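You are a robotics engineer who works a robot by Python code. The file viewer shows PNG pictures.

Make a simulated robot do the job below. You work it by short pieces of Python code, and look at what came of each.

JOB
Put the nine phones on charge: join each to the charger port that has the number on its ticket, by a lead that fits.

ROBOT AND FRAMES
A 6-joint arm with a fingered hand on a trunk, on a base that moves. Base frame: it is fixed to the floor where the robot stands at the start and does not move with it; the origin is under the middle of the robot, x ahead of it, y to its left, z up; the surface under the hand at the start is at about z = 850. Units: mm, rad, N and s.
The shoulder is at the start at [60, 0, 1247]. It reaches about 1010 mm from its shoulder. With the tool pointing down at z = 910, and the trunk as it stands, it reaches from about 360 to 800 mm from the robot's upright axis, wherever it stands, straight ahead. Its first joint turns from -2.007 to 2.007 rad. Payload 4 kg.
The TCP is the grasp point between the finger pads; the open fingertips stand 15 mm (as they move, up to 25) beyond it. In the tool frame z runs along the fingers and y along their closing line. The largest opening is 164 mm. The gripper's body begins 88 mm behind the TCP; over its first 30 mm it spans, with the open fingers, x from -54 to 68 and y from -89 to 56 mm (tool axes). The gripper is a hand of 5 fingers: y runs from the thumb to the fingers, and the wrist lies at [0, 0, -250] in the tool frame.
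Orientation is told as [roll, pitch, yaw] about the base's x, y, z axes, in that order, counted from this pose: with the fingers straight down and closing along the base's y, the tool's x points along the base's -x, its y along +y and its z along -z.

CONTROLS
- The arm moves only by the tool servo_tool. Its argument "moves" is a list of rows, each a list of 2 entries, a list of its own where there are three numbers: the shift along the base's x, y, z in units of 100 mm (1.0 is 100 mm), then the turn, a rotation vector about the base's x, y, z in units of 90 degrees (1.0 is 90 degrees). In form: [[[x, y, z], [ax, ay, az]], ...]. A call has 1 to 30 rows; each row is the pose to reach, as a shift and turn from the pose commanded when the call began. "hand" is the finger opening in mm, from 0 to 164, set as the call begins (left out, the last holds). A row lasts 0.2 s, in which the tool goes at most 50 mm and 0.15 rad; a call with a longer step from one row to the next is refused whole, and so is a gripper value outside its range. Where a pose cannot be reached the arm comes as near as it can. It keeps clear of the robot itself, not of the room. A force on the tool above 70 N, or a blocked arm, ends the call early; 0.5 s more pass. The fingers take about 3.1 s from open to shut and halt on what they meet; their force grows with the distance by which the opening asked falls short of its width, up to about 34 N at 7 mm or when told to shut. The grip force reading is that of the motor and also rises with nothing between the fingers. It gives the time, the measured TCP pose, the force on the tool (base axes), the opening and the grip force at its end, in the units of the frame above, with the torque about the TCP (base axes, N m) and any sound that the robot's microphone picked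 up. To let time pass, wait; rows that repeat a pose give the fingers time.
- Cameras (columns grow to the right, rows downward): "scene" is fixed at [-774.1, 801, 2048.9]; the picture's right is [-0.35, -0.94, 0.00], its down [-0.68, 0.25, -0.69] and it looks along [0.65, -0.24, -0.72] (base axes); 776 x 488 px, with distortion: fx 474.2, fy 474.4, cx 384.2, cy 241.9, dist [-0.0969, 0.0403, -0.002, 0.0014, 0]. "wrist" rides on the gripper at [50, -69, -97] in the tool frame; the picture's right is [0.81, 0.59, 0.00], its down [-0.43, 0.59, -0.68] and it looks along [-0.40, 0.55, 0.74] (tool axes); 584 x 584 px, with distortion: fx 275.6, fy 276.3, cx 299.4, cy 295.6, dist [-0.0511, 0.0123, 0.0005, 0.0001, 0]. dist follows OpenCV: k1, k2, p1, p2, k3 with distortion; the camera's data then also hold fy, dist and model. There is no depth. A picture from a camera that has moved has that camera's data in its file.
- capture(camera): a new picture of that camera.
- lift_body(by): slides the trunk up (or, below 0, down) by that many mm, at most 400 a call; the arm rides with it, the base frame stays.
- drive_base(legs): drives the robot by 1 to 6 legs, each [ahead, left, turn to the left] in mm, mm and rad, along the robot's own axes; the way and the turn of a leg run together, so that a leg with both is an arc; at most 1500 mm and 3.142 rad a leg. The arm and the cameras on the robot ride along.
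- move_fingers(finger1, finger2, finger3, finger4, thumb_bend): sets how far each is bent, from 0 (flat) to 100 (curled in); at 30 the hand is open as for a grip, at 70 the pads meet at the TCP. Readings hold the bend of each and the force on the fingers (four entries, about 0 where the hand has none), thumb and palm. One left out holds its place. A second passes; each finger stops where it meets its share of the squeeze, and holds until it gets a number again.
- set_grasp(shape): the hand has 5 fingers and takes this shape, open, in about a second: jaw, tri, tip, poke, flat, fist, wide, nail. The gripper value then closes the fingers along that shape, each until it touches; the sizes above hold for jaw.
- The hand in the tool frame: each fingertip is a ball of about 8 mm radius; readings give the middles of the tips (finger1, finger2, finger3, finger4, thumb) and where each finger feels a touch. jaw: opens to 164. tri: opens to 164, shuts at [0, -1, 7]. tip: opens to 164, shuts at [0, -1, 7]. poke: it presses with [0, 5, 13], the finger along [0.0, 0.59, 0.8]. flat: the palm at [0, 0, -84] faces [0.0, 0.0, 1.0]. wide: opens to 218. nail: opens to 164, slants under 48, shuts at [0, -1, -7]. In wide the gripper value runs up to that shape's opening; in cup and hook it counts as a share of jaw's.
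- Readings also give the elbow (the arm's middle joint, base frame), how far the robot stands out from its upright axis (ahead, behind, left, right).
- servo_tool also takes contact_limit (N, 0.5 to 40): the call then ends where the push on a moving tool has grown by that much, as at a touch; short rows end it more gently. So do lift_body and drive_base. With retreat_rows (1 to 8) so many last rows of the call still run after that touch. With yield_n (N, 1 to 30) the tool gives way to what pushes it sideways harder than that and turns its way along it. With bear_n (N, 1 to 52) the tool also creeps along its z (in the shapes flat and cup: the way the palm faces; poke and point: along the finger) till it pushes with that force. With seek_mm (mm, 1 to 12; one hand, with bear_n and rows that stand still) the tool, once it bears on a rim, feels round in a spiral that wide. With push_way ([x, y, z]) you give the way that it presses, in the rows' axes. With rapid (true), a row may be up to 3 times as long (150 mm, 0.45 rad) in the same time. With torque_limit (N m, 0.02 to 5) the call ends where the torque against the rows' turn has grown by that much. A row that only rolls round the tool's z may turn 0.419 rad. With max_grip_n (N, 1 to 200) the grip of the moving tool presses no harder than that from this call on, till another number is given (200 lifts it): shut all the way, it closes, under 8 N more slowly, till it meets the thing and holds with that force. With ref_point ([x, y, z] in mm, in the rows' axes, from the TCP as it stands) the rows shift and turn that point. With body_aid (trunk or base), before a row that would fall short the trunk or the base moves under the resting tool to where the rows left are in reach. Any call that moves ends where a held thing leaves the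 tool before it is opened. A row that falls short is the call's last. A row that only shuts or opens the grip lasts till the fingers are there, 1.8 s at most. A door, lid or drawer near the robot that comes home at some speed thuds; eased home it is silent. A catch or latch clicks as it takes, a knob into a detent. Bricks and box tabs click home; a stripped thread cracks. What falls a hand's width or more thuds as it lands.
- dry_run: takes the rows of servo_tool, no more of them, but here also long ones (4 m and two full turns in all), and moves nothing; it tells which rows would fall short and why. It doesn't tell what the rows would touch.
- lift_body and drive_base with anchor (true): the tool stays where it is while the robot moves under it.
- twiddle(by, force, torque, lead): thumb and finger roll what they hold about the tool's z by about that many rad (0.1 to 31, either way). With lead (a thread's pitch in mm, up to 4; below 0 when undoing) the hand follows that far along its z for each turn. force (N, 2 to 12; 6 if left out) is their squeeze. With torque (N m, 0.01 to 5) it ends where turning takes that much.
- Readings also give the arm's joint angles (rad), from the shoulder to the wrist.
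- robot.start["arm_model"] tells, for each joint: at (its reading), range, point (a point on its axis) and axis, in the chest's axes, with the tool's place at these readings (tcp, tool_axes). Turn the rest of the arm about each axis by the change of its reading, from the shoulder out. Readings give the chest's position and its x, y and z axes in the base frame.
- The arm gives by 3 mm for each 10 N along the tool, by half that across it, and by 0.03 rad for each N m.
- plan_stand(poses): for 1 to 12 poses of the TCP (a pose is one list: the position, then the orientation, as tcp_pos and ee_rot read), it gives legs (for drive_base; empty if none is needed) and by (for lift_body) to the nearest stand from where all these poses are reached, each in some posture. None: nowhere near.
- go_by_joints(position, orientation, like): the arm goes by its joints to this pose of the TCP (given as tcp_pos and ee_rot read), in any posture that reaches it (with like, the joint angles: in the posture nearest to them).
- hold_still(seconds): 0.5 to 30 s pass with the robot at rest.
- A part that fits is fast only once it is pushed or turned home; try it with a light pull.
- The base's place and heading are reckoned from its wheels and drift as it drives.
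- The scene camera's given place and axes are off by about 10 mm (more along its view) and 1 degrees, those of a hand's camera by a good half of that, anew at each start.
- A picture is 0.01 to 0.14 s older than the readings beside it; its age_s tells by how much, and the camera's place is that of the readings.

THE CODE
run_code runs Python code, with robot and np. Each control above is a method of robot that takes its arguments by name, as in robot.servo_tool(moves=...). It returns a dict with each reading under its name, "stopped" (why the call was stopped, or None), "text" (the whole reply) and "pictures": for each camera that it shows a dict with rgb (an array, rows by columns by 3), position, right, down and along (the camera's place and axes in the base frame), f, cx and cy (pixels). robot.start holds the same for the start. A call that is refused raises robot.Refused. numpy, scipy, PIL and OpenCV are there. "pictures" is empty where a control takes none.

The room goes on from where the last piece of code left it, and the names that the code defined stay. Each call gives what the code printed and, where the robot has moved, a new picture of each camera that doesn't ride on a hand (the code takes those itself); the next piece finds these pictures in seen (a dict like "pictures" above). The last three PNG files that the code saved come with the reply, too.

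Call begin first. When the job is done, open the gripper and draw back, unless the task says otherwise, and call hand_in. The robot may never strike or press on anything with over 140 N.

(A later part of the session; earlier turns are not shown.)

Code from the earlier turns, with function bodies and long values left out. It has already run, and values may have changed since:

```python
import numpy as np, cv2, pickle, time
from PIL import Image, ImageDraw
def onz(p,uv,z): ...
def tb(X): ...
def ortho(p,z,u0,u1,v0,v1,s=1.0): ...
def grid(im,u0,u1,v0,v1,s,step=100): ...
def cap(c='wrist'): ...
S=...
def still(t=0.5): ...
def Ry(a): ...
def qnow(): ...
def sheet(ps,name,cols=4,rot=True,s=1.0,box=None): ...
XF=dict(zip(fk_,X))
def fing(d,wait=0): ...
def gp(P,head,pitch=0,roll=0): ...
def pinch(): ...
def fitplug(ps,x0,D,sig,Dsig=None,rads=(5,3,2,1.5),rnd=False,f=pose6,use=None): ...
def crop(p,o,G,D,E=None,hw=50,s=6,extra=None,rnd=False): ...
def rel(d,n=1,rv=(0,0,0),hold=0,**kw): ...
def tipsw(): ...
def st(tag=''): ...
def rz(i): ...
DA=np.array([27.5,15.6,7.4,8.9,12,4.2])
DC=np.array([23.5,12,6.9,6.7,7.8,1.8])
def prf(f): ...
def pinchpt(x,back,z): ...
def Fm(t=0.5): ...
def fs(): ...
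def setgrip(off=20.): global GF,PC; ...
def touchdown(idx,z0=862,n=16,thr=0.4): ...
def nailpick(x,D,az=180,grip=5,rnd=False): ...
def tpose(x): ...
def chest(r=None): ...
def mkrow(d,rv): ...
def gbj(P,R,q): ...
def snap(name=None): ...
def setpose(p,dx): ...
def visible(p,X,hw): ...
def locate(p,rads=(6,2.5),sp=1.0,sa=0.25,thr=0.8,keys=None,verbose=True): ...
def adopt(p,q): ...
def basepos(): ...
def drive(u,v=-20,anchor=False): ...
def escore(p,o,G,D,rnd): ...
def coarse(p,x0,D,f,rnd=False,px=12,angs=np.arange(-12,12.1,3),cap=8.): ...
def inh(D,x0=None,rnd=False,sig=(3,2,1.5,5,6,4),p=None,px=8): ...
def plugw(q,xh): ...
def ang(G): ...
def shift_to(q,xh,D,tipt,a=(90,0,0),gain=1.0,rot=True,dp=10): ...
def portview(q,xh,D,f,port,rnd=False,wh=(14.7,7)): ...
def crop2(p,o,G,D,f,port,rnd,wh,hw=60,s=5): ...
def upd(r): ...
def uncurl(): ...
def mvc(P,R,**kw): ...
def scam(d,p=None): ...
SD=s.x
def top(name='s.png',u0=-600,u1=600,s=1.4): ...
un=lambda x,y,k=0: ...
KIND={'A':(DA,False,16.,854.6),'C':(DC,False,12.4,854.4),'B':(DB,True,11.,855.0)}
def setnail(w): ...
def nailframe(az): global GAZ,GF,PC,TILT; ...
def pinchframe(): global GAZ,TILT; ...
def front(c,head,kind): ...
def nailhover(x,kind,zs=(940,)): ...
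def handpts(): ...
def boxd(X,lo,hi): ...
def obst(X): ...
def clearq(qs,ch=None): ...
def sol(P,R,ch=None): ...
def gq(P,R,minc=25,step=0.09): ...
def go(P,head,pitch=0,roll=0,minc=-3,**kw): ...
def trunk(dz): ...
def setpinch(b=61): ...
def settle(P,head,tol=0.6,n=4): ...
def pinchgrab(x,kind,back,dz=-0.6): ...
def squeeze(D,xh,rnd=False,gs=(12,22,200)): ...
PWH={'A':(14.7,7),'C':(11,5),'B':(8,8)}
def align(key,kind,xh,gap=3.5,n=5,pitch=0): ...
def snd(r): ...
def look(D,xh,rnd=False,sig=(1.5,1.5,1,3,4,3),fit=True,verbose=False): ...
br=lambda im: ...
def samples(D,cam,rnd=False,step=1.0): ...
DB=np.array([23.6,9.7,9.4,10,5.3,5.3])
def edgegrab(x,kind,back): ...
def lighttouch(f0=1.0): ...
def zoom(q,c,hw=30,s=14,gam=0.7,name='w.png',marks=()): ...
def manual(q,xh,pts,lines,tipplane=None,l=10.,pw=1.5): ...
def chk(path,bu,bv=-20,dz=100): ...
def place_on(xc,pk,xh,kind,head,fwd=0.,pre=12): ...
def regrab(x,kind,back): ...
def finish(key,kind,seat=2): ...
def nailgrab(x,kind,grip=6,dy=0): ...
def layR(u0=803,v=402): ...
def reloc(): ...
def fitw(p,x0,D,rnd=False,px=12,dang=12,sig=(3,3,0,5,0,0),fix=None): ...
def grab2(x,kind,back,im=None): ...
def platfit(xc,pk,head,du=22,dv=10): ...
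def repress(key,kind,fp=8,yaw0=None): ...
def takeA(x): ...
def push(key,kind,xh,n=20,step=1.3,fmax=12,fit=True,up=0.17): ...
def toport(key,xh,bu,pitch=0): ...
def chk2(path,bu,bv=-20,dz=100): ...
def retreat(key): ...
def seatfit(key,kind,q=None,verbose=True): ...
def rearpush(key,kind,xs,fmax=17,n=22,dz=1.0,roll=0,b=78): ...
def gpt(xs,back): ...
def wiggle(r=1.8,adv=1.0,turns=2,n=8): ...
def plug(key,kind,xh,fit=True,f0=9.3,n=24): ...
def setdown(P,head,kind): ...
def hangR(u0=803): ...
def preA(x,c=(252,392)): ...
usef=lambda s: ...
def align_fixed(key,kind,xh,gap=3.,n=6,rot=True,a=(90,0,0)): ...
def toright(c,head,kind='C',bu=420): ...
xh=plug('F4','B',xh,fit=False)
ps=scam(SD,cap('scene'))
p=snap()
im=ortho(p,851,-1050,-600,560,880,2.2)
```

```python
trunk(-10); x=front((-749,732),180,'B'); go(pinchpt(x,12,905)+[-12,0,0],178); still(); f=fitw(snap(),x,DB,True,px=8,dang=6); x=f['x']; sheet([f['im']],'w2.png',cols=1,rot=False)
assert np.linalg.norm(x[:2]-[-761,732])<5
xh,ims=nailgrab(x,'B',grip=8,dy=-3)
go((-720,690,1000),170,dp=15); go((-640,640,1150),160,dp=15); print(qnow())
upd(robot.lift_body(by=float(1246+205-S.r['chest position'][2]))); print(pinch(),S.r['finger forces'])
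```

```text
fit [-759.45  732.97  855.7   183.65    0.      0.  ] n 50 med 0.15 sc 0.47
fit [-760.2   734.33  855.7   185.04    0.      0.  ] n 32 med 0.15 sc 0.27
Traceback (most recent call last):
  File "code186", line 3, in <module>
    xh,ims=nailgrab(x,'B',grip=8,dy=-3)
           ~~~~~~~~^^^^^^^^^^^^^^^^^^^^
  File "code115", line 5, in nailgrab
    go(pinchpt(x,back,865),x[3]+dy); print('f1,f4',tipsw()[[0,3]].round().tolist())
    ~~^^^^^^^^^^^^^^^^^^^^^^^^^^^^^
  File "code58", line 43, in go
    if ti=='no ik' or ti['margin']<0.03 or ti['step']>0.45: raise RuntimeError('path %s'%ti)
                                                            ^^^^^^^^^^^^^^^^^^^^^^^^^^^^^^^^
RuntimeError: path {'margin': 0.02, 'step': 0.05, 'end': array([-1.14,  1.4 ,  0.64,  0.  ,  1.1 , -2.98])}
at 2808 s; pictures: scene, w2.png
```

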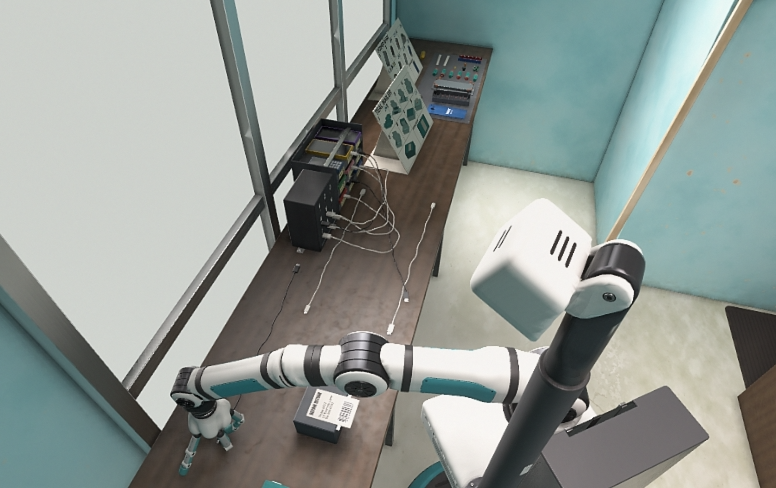

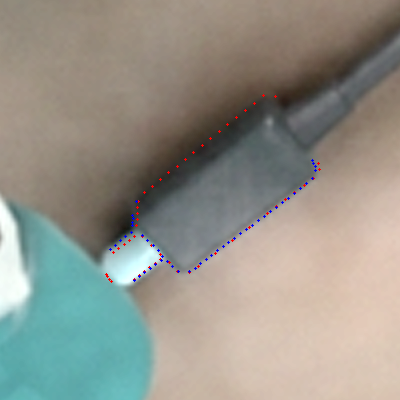

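```python
xh,ims=nailgrab(x,'B',grip=8,dy=-7)
go((-720,690,1000),170,dp=15); go((-640,640,1150),155,dp=15); print(qnow())
upd(robot.lift_body(by=float(1246+205-S.r['chest position'][2]))); print(pinch(),S.r['finger forces'])
```

```text
fit [-760.33  732.95  855.7   184.39    0.      0.  ] n 25 med 0.25 sc 0.22
f1,f4 [[-634.0, 764.0, 869.0], [-859.0, 776.0, 870.0]]
down [-748.48  734.66  857.6 ] [0.0, 0.1, 1.8, 0.0, 0.1, 0.1]
grip 10.8 [2.2, 4.0, 3.6, 2.4, 6.5, 0.0]
up 10.8 [0.1, 4.1, 3.7, 0.0, 6.5, 0.0] None
x [12.03  1.01 -2.38 -2.05  4.49  1.37] sd [0.54 0.53 0.74 0.78 0.99 2.65] n 30 med 0.22
[-1.    0.6   1.35  0.    1.19 -2.65]
[-640.3   639.73 1363.5 ] [0.0, 4.4, 4.4, 0.0, 7.4, 0.1]
at 2825 s; pictures: scene, w.png
```

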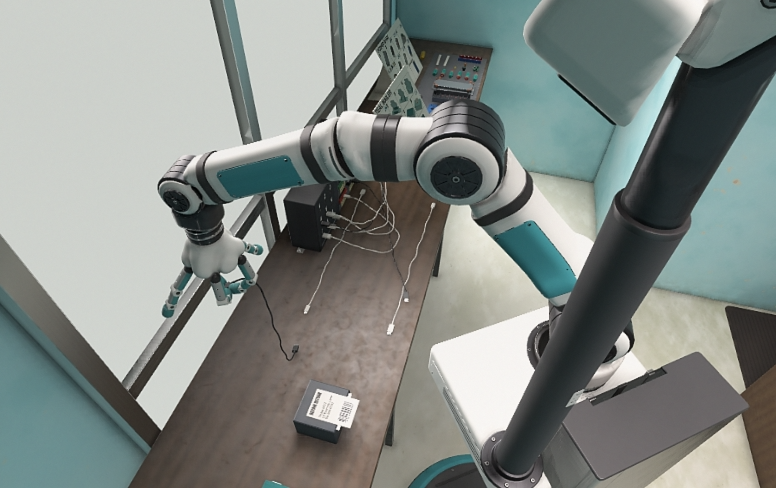

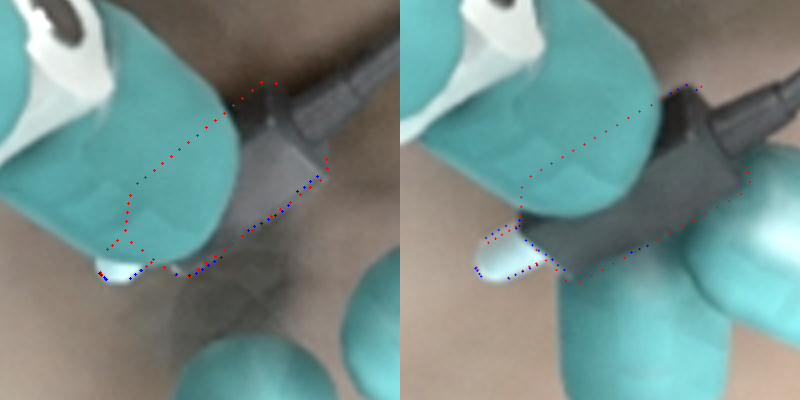

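```python
go((-520,600,1420),150,dp=12); go((-470,540,1460),145,dp=10); still(2)
go((-400,490,1467),120,dp=12,da=0.05); drive(-400,anchor=True); go((-360,470,1467),60,dp=12,da=0.06); go((-350,450,1467),0,dp=12,da=0.06); drive(-130,anchor=True); still(4); print(pinch(),qnow())
sc=cap('scene'); Image.fromarray(sc['rgb'][130:430,250:550]).resize((900,900),Image.BICUBIC).save('s.png'); sheet([snap()],'w.png',cols=1)
```

```text
base (array([-401.57,  -14.47,    0.  ]), np.float64(-0.001781613822231451)) None
base (array([-127.84,  -25.14,    0.  ]), np.float64(-0.00078161382223145)) None
[-348.33  449.41 1467.6 ] [-1.5   0.21  1.65 -0.    1.28  0.56]
at 2859 s; pictures: scene, s.png, w.png
```

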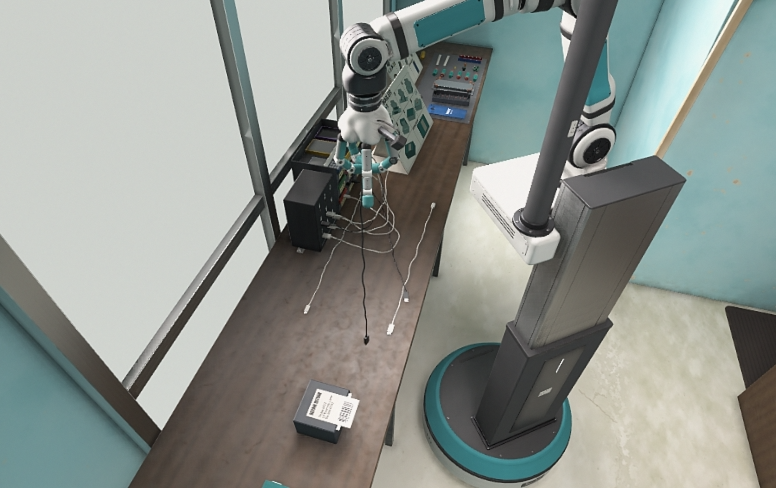

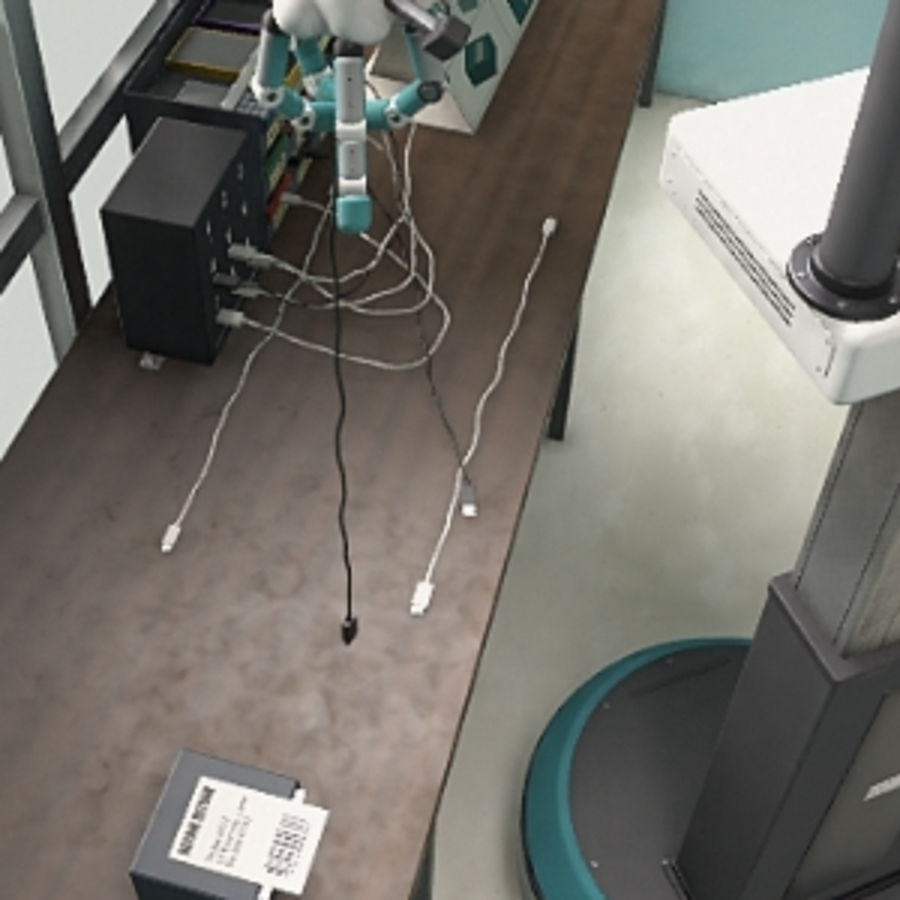

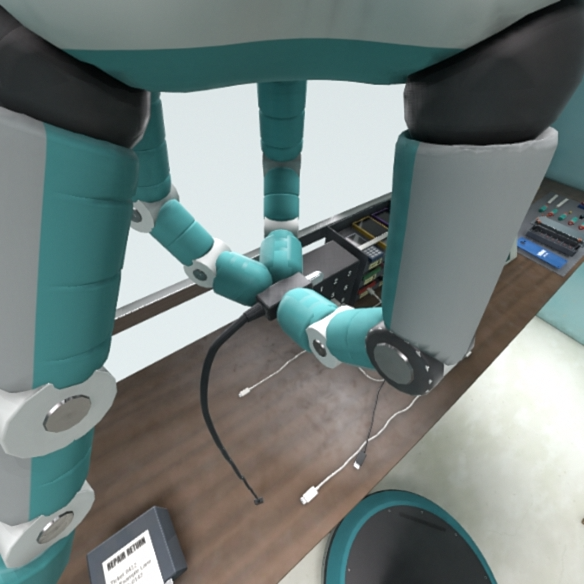

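```python
u0=-355
go((u0,472,1467),0,dp=6); still(2)
for P in [(u0+2,472,1425),(u0+55,470,1335),(u0+170,466,1195),(u0+330,460,1030),(u0+440,455,940),(u0+520,452,895)]: go(P,-2,dp=14)
trunk(80); top(); print(pinch(),tipsw()[[0,3]]); sheet([snap()],'w.png',cols=1,s=1.2)
```

```text
[165.01 453.31 895.99] [[ 63.48 425.79 890.61]
 [268.08 418.79 892.27]]
at 2881 s; pictures: scene, s.png, w.png
```

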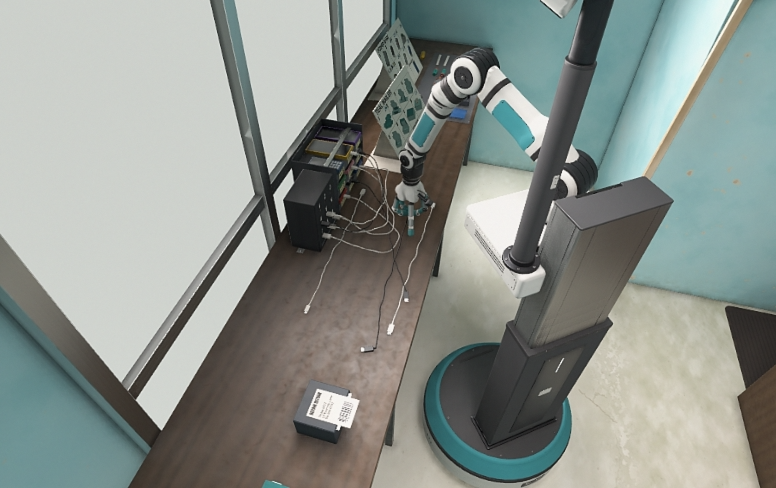

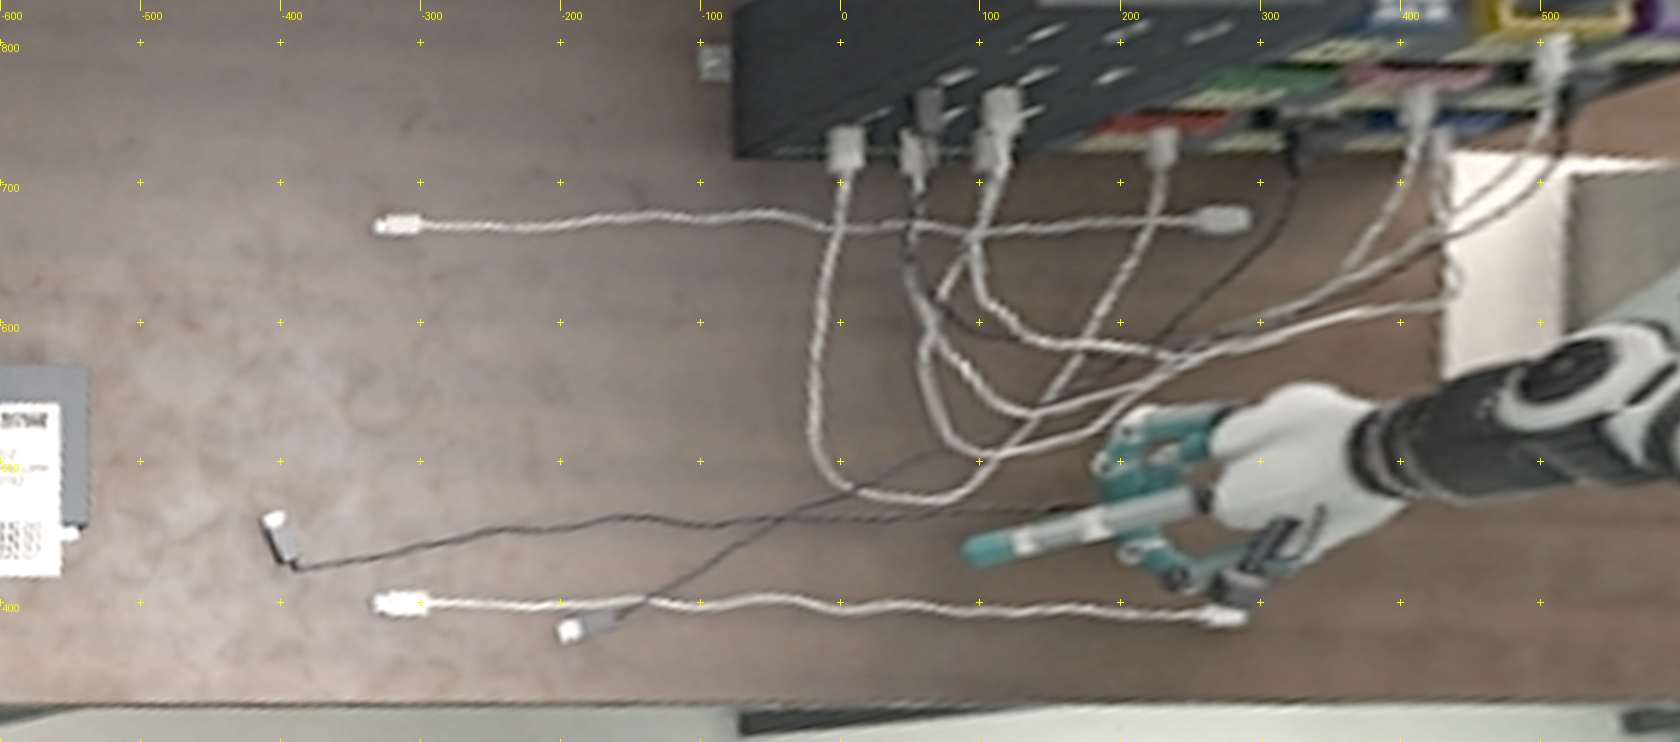

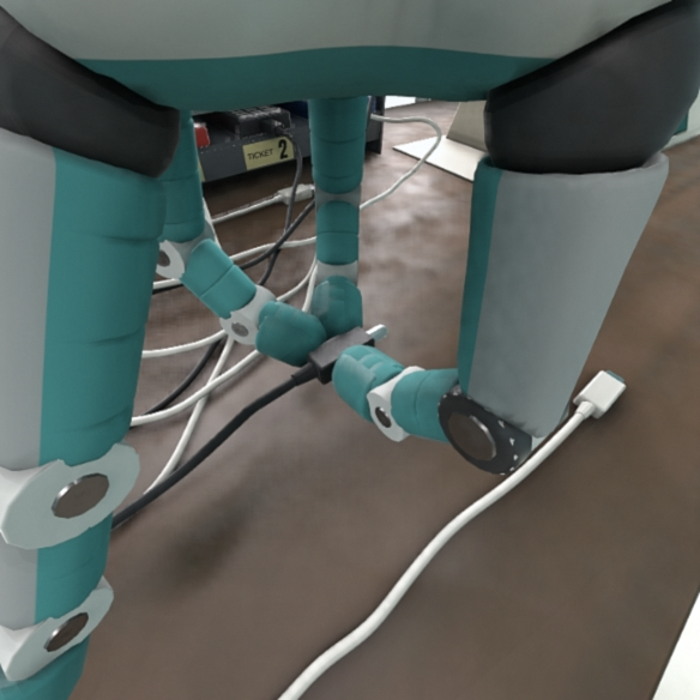

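```python
go((230,458,890),0,dp=8); still(1)
def setdown(P,head,kind):
    w=KIND[kind][2]
    go((P[0],P[1],866),head,dp=15); rel((0,0,-10),10,contact_limit=2.5); print('set',pinch(),S.r['finger forces'])
    for k in range(2):
        if pinch()[2]>859.5 and max(S.r['finger forces'][0],S.r['finger forces'][3])<0.5: rel((0,0,-(pinch()[2]-856.5)),5,contact_limit=2.5); print('set',pinch())
    rel((0,0,0),1,hold=4,hand=w+11); rel((0,0,60),3)
top(); print(tipsw()[[0,3]])
```

```text
[[129.22 427.19 882.56]
 [333.89 425.1  887.09]]
at 2884 s; pictures: scene, s.png
```

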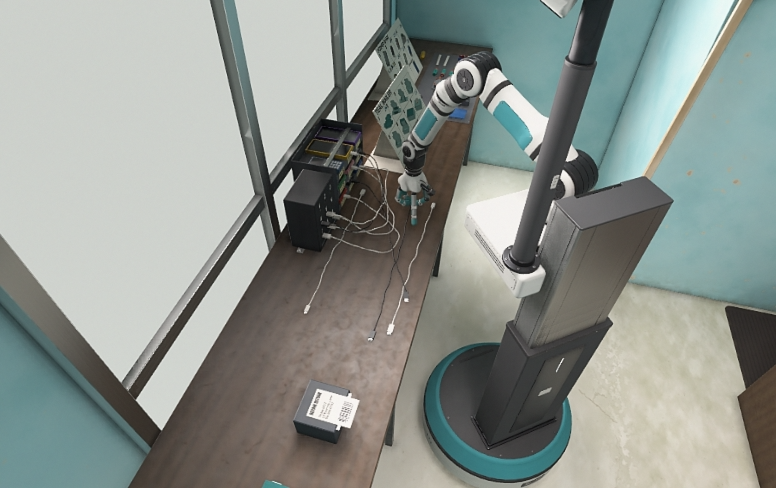

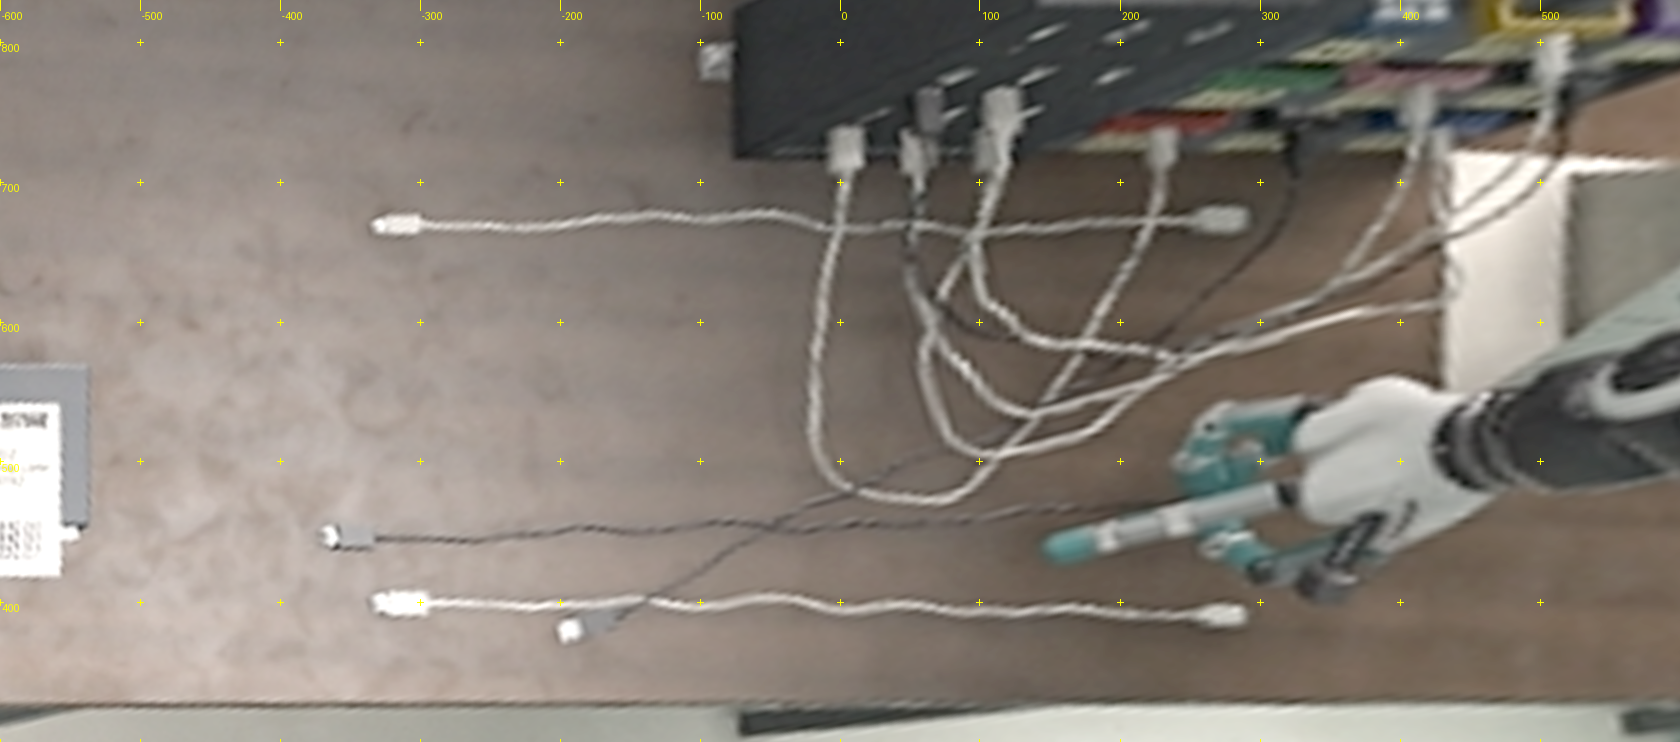

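```python
print(S.r['bend']); fing({0:0,3:0},1.5); print(S.r['bend'],tipsw()[[0,3],2]-pinch()[2])
setdown((230,458),0,'B'); setnail(16.); nailframe(0)
gq(*gp((0,450,1050),180)); go((-345,447,980),180); x=front((-347,447),180,'A'); f=nailhover(x,'A',zs=()); x=f['x']; print(tipsw()[[0,3]])
sheet([cv2.resize(f['im'],(600,600))],'w.png',cols=1,rot=False); sheet([S.last],'w2.png',cols=1,s=1.2)
```

```text
[16.0, 73.0, 73.0, 14.0, 62.0]
[16.0, 73.0, 73.0, 9.0, 62.0] [-6.73  3.03]
set [230.02 458.32 861.91] [2.2, 4.3, 4.4, 0.1, 6.9, 0.0]
fit [-362.77  448.86  854.6   177.27    0.      0.  ] n 73 med 0.18 sc 0.59
[[-457.76  412.29  902.17]
 [-233.76  413.28  899.28]]
at 2908 s; pictures: scene, w.png, w2.png
```

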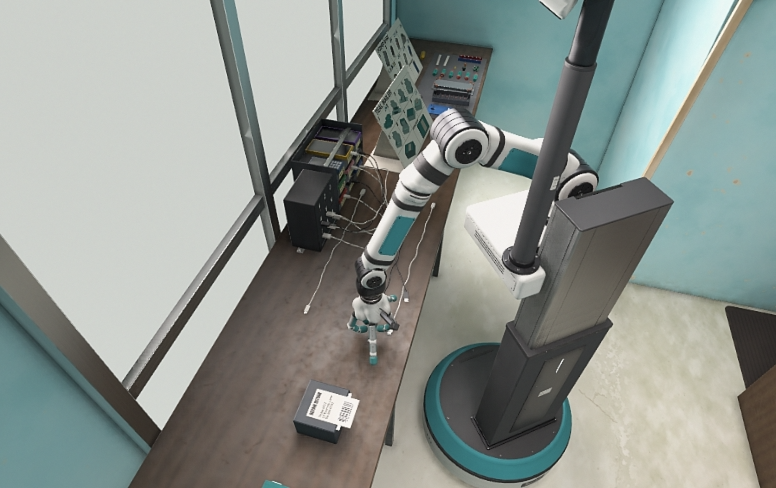

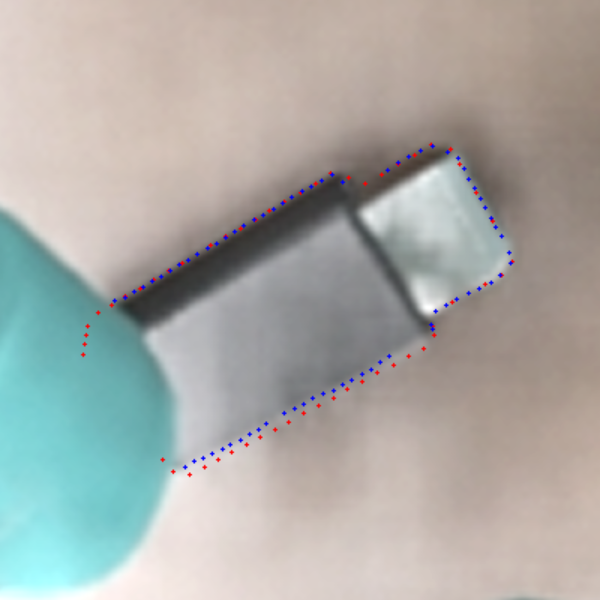

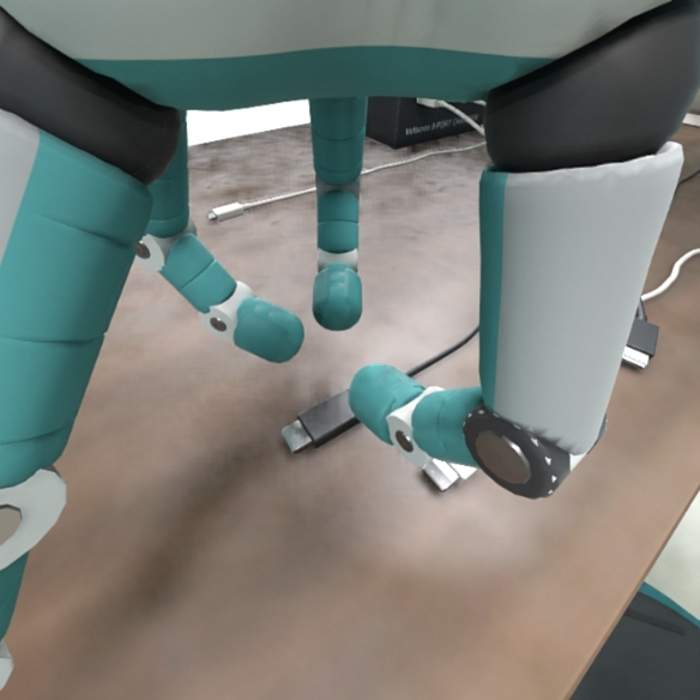

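```python
xh,ims=nailgrab(x,'A',grip=8,dy=5)
go((-345,447,950),180,dp=15); go((-330,450,1200),180,dp=14); print(S.r['finger forces'])
upd(robot.lift_body(by=float(1246+205-S.r['chest position'][2])))
go((-230,450,1400),180,dp=12); go((-200,450,1467),180,dp=10); still(2)
def hangR(u0=803):
    b=basepos()[0][0]
    go((b+100,425,1467),180,dp=15); go((b+300,412,1467),180,dp=15); still(1)
    drive(480); still(3); print(pinch(),qnow())
    layR(u0,396); trunk(100); top('s.png',-200,1000,1.3)
    f1=fitw(snap(),np.array([278,391,854.4,0,0,0]),DC,px=26,dang=6); sheet([f1['im']],'w.png',cols=1,rot=False); return f1
f1=hangR(808)
```

```text
fit [-362.6   448.69  854.6   176.98    0.      0.  ] n 63 med 0.11 sc 0.49
f1,f4 [[-460.0, 411.0, 867.0], [-236.0, 419.0, 866.0]]
down [-348.81  448.21  856.7 ] [0.0, 0.2, 0.0, 0.0, 0.8, 0.0]
grip 16.0 [2.4, 3.3, 3.5, 2.4, 7.0, 0.1]
up 16.5 [0.0, 4.0, 3.7, 0.1, 7.8, 0.0] None
x [14.03 -0.68 -3.    1.33  1.03  0.47] sd [0.18 0.4  0.59 0.79 0.9  2.26] n 36 med 0.10
[0.0, 3.8, 3.6, 0.1, 7.4, 0.1]
base (array([475.48, -19.87,   0.  ]), np.float64(-0.01578161382223145)) None
[ 782.18  411.17 1466.5 ] [-0.38  0.1   1.79 -0.    1.25 -0.56]
fit [286.53 384.16 854.4   -0.89   0.     0.  ] n 81 med 0.19 sc 0.93
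at 2969 s; pictures: scene, s.png, w.png
```

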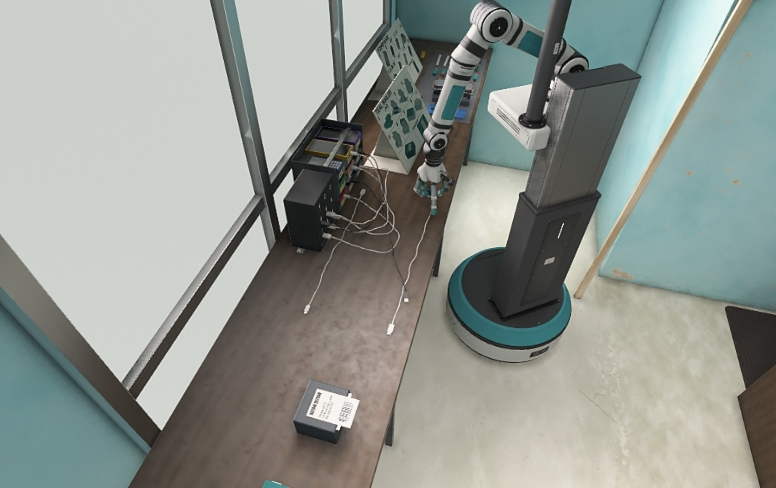

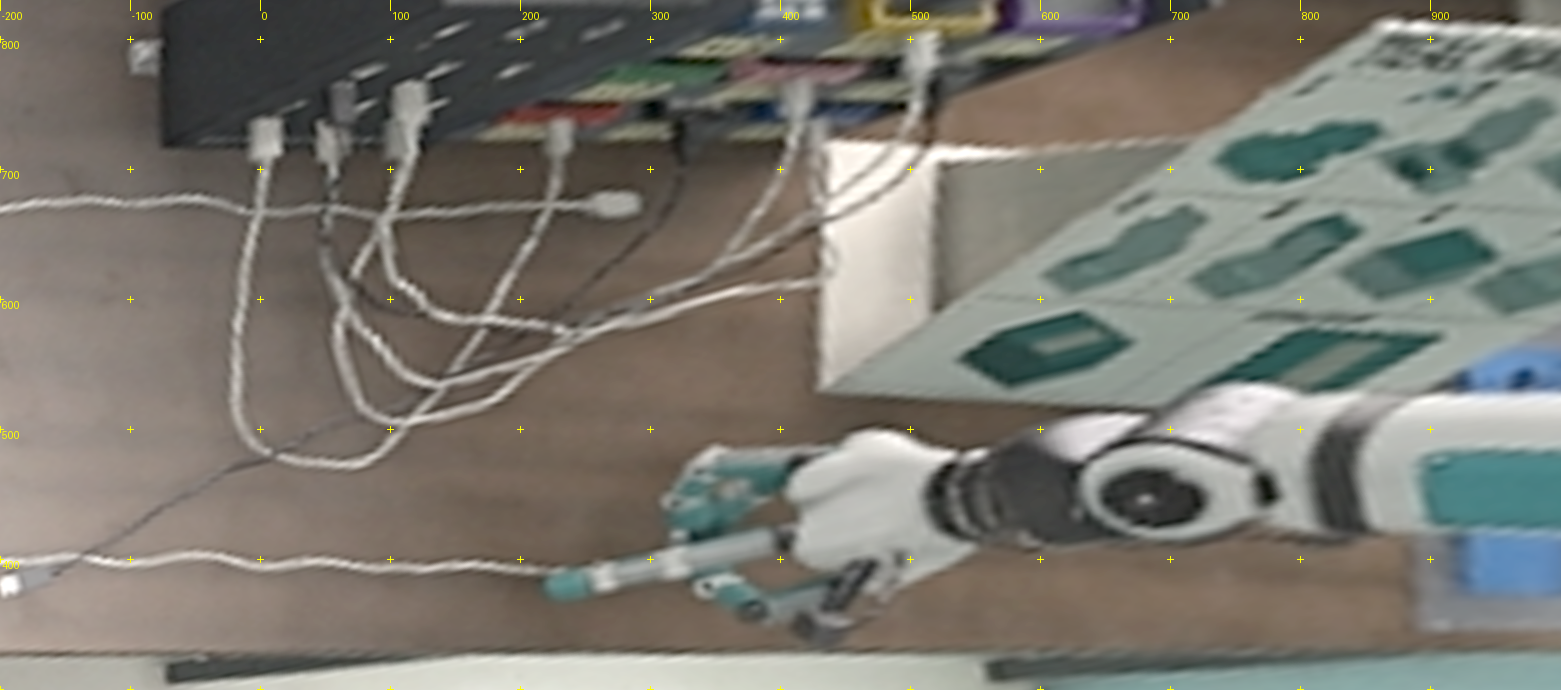

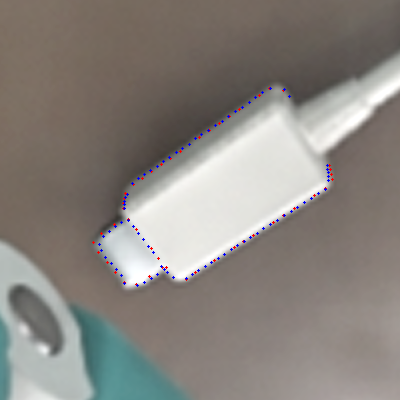

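```python
xc=f1['x']; f=inh(DA,xh,sig=(2,1,1,4,4,4),px=5); xh=f['x']; xh[1]*=0.5
f,xc=place_on(xc,'C',xh,'A',182,pre=0); x=f['x']; sheet([S.last],'w2.png',cols=1,s=1.0)
assert x[2]>859.5 and f['n']>35
f=preA(x,(252,389)); x=f['x']
```

```text
x [13.63 -1.03 -3.4   2.59  2.28 -1.94] sd [0.17 0.41 0.63 0.82 1.03 2.34] n 40 med 0.14
fit [288.08 383.15 854.4   -1.77   0.     0.  ] n 30 med 0.07 sc 0.45
placed at [276.56 382.82 863.59] want z 864.6 True
fit [262.29 380.89 861.68 183.94  -3.18  -0.81] n 46 med 0.18 sc 0.45
[61.0, 81.0, 90.0, 61.0, 100.0]
base (array([-90.82, -26.69,   0.  ]), np.float64(-0.00078161382223145)) None
no features
loc ['P1', 'D1', 'P2', 'D2', 'D3', 'D4', 'D5', 'P6', 'D6', 'D7', 'D9', 'F3', 'T3'] d [-15.21   5.02   0.61] [-0.28 -0.15  1.85] res 0.7
frame corr [ 6.87 -5.96  0.  ] 8.22
loc ['P1', 'D1', 'D2', 'P3', 'D3', 'D4', 'D5', 'P6', 'D6', 'D7', 'D9', 'F3', 'T3'] d [ 0.39  0.46 -0.09] [-0.27 -0.08 -0.06] res 1.1
frame corr [ 6.58 -5.44  0.  ] 8.16
fit [253.36 389.11 861.9  182.84   0.     0.  ] n 80 med 0.15 sc 0.62
at 3016 s; pictures: scene, w2.png, w.png
```

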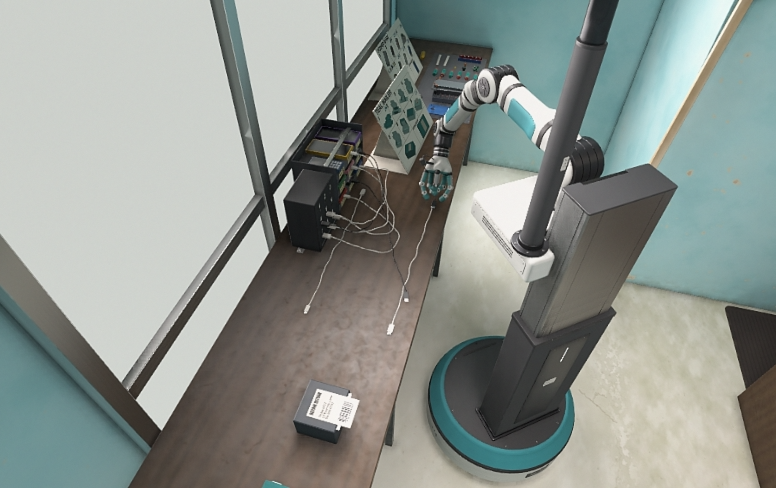

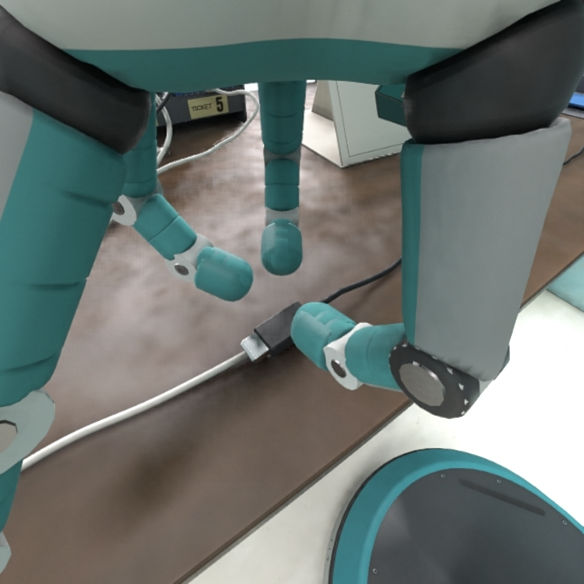

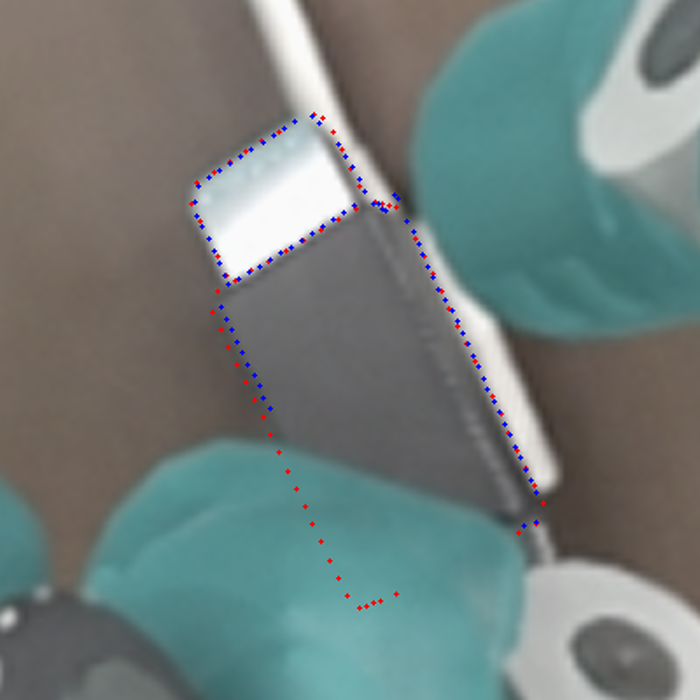

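```python
xh=grab2(x,'A',19)
assert min(S.r['finger forces'][0],S.r['finger forces'][3])>6
port=XF['P6']; u,z=port[0],port[2]
go((272,398,1020),180); go((150,440,1080),160); drive(-175)
go((u+10,530,z+110),115); go((u,620,z+45),90); reloc(); go((u,665,z+3),90); reloc(); f=inh(DA,xh); print(f['x'],xh,qnow())
sheet([cv2.resize(br(f['im']),(800,800),interpolation=cv2.INTER_CUBIC)],'w2.png',cols=1,rot=False)
```

```text
fit [254.09 390.2  861.9  186.4    0.     0.  ] n 52 med 0.16 sc 0.61
err [-0.46  0.57  0.51] [0.0, 0.0, 0.0, 0.1, 0.0, 0.0]
closed pinch [274.32 392.23 860.91] F [-0.01  0.08 -0.08] ff [1.5, 0.0, 0.0, 1.5, 0.0, 0.0] bend [66.0, 80.0, 90.0, 66.0, 100.0] stop None 
lift pinch [274.12 392.45 869.11] F [0.17 0.19 0.11] ff [1.5, 0.1, 0.1, 1.4, 0.1, 0.0] bend [66.0, 80.0, 90.0, 66.0, 100.0] stop None 
x [18.31 -1.48  0.35 -1.49 -1.64 -1.93] sd [0.33 0.32 0.85 0.47 1.12 1.91] n 60 med 0.09
[10.0, 0.0, 0.0, 10.0, 0.1, 0.0] [13.56  2.93  6.8 ] [13.05 -2.24  7.2 ] [[9.1, -1.5, 6.7], None, None, [-7.7, -0.7, 7.5], None]
x [15.2  -1.64 -1.01 -0.79 -6.44 -0.96] sd [0.35 0.34 0.98 0.67 1.16 1.96] n 52 med 0.08
base (array([-174.55,  -20.9 ,    0.  ]), np.float64(-0.00264679004768692)) None
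loc ['P1', 'D1', 'P2', 'D2', 'D3', 'D4', 'D5', 'P6', 'D6', 'D7', 'D8', 'D9'] d [ 0.1  -0.37  0.05] [-0.16 -0.21  0.04] res 0.8
frame corr [ 7.11 -5.84  0.  ] 8.2
loc ['P2', 'D4', 'D5', 'P6', 'D6', 'D8', 'D9'] d [-1.07  0.05  0.56] [-0.2  -0.16 -0.03] res 0.7
frame corr [ 5.68 -5.76  0.  ] 8.17
x [15.87 -1.25 -0.79 -0.6  -6.14 -2.08] sd [0.41 0.42 1.14 0.77 1.39 2.14] n 49 med 0.13
[15.87 -1.25 -0.79 -0.6  -6.14 -2.08] [15.2  -1.64 -1.01 -0.79 -6.44 -0.96] [-0.58  0.98  1.74  2.4   0.34  0.43]
at 3048 s; pictures: scene, w.png, w2.png
```

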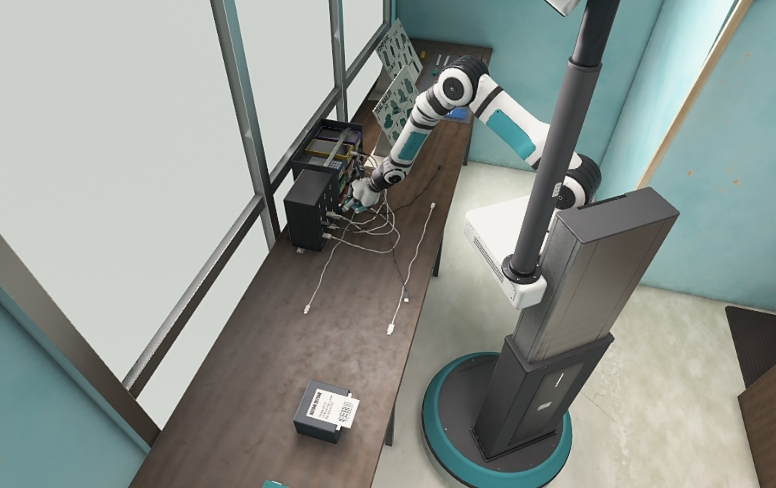

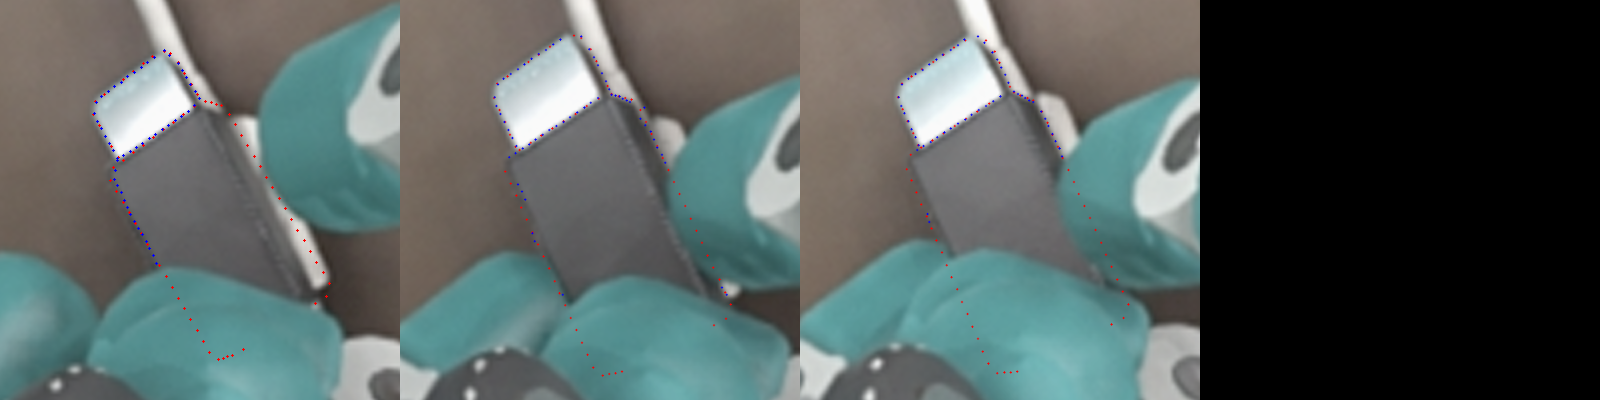

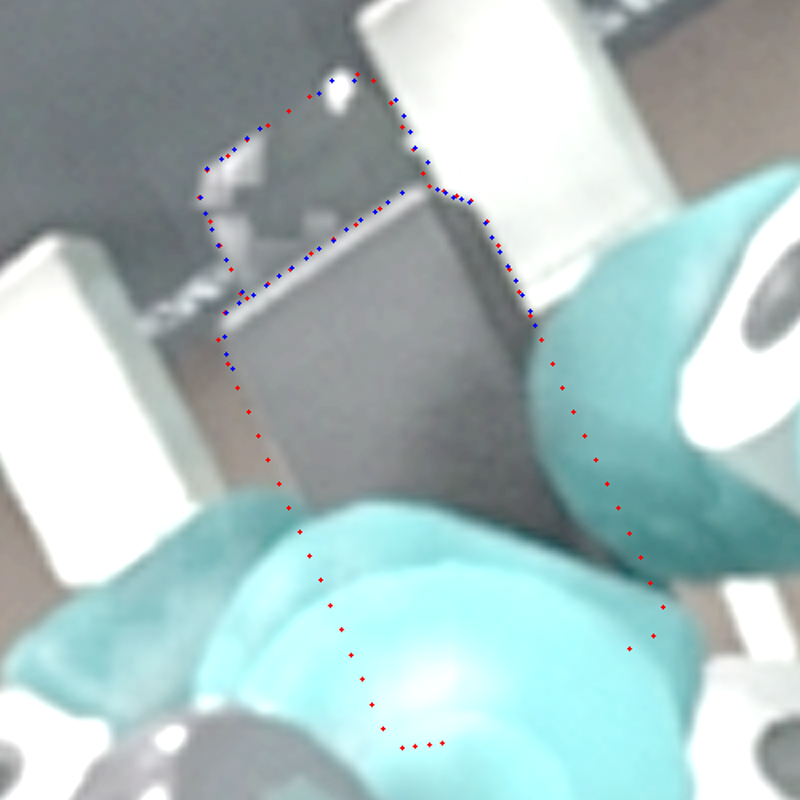

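```python
xh=np.array([16.1,-0.95,-1.6,-0.4,-6.1,-1.5]); q=align_fixed('P6','A',xh,a=(90,-3,0)); print(qnow())
sheet([br(crop2(q,*plugw(q,xh),DA,None,XF['P6'],False,PWH['A']))],'w.png',cols=1,rot=False)
xh=plug('P6','A',xh)
```

```text
tip [ 59.42 688.81 959.27] ang [89. -6. -2.] xh [16.1 -1.  -1.6 -0.4 -6.1 -1.5] nf 7 n None F [ 0.2 -0.1  0.2] ff 9.6 9.7 0.1
tip [ 57.2  702.4  959.45] ang [90. -3.  0.] xh [16.1 -1.  -1.6 -0.4 -6.1 -1.5] nf 8 n None F [-0.1 -0.1 -0.2] ff 9.6 9.6 0.1
tip [ 57.8  711.19 958.64] ang [90. -3.  0.] xh [16.1 -1.  -1.6 -0.4 -6.1 -1.5] nf 6 n None F [ 0.  -0.   0.2] ff 9.6 9.6 0.1
tip [ 57.23 710.62 959.03] ang [90. -3.  0.] xh [16.1 -1.  -1.6 -0.4 -6.1 -1.5] nf 6 n None F [ 0.3 -0.  -0.3] ff 9.5 9.6 0.1
tip [ 57.24 710.63 959.05] ang [90. -3.  0.] xh [16.1 -1.  -1.6 -0.4 -6.1 -1.5] nf 6 n None F [ 0.4 -0.6 -0.3] ff 9.6 9.7 0.1
tip [ 57.99 710.18 959.66] ang [90. -3.  0.] xh [16.1 -1.  -1.6 -0.4 -6.1 -1.5] nf 6 n None F [-0.2  0.1  0. ] ff 9.5 9.6 0.1
[-0.57  1.03  1.68  2.35  0.39  0.49]
tip [ 58.28 710.9  959.92] ang [91.  0.  1.] xh [15.3 -1.2 -1.3  0.9 -3.  -0.9] nf 6 n 58 F [-0.2 -0.5 -0.2] ff 9.7 9.5 0.0
tip [ 57.91 712.43 959.76] ang [92. -1.  1.] xh [15.1 -1.2 -1.4  1.3 -4.2 -0.3] nf 6 n 32 F [-0.1 -0.3 -0.3] ff 9.6 9.6 0.0
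tip [ 58.04 712.68 961.21] ang [91.  5.  0.] xh [15.4 -1.2 -1.   0.6  2.3 -1.1] nf 6 n 43 F [-0.4 -0.3 -0.3] ff 9.6 9.7 0.0
tip [ 58.16 714.66 960.26] ang [89.  2. -1.] xh [15.7 -1.5 -1.6 -0.8 -0.8 -2.6] nf 6 n 36 F [-0.1 -1.8 -0.3] ff 9.9 9.8 0.0
tip [ 58.1  715.17 960.04] ang [90.  2. -2.] xh [15.1 -1.  -1.8 -0.3 -1.2 -3.7] nf 7 n 29 F [-0.1 -2.9 -0.3] ff 10.0 10.1 0.1
tip [ 58.08 715.76 959.5 ] ang [90.  0. -4.] xh [14.8 -0.7 -2.1 -0.2 -2.5 -5.6] nf 5 n 28 F [-0.3 -3.1 -0.2] ff 10.0 10.2 0.1
tip [ 58.05 715.86 959.47] ang [90.  0. -5.] xh [14.4 -0.6 -2.3 -0.4 -2.6 -6.3] nf 5 n 31 F [-0.4 -4.3 -0.5] ff 10.1 10.2 0.0
tip [ 57.84 716.14 959.12] ang [90.  1. -5.] xh [13.4 -0.4 -2.4 -0.  -2.3 -6.9] nf 6 n 22 F [-0.5 -5.9 -0.4] ff 10.4 10.4 0.1
tip [ 57.58 715.35 959.17] ang [91.  3. -5.] xh [12.6 -0.4 -2.5  0.9 -0.2 -6.3] nf 5 n 29 F [-0.8 -5.4 -0.3] ff 10.4 10.4 0.1
tip [ 57.61 716.28 959.58] ang [92.  4. -5.] xh [11.8 -0.1 -2.7  2.   0.8 -6.4] nf 5 n 24 F [-1.1 -6.5 -0.4] ff 10.6 10.8 0.1
tip [ 57.56 716.54 958.99] ang [92.  4. -6.] xh [11.5 -0.  -3.3  1.9  0.6 -7.2] nf 5 n 34 F [-1.  -7.4 -0.4] ff 10.7 10.8 0.0
tip [ 57.3  717.05 958.7 ] ang [92.  5. -6.] xh [11.  -0.  -3.8  2.2  1.7 -7.4] nf 5 n 30 F [-0.8 -8.8  0. ] ff 10.9 11.0 0.1
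tip [ 57.1  718.49 959.31] ang [92.  5. -5.] xh [11.3 -0.2 -4.1  2.1  2.6 -6.6] nf 5 n 31 F [ -0.6 -10.1  -0.1] ff 11.2 11.1 0.1
wiggle [-0.47 -8.09 -0.23] [11.4, 0.1, 0.0, 11.2, 0.0, 0.1] False
wiggle [-1.44 -8.68  0.08] [11.0, 0.0, 0.0, 11.7, 0.0, 0.0] False
   SOUND ['heard: snap']
wiggle [-1.6  -8.46 -0.3 ] [11.0, 0.0, 0.1, 11.7, 0.1, 0.1] True
SNAP True
seat [-1.64 -9.85 -0.5 ] [11.3, 0.1, 0.1, 11.5, 0.0, 0.0]
pull [ 0.83  1.82 -2.38] [10.2, 0.0, 0.0, 9.8, 0.1, 0.0]
before release [-0.16 -2.72 -0.39]
P6 seated [ 57.07 712.79 959.23  89.87  -0.84  -0.89] n 45 med 0.10 | all [(np.float64(713.9), 46, 0.11), (np.float64(712.8), 45, 0.1), (np.float64(710.0), 26, 0.09), (np.float64(707.9), 32, 0.08)]
at 3103 s; pictures: scene, w.png, w2.png, s.png
```

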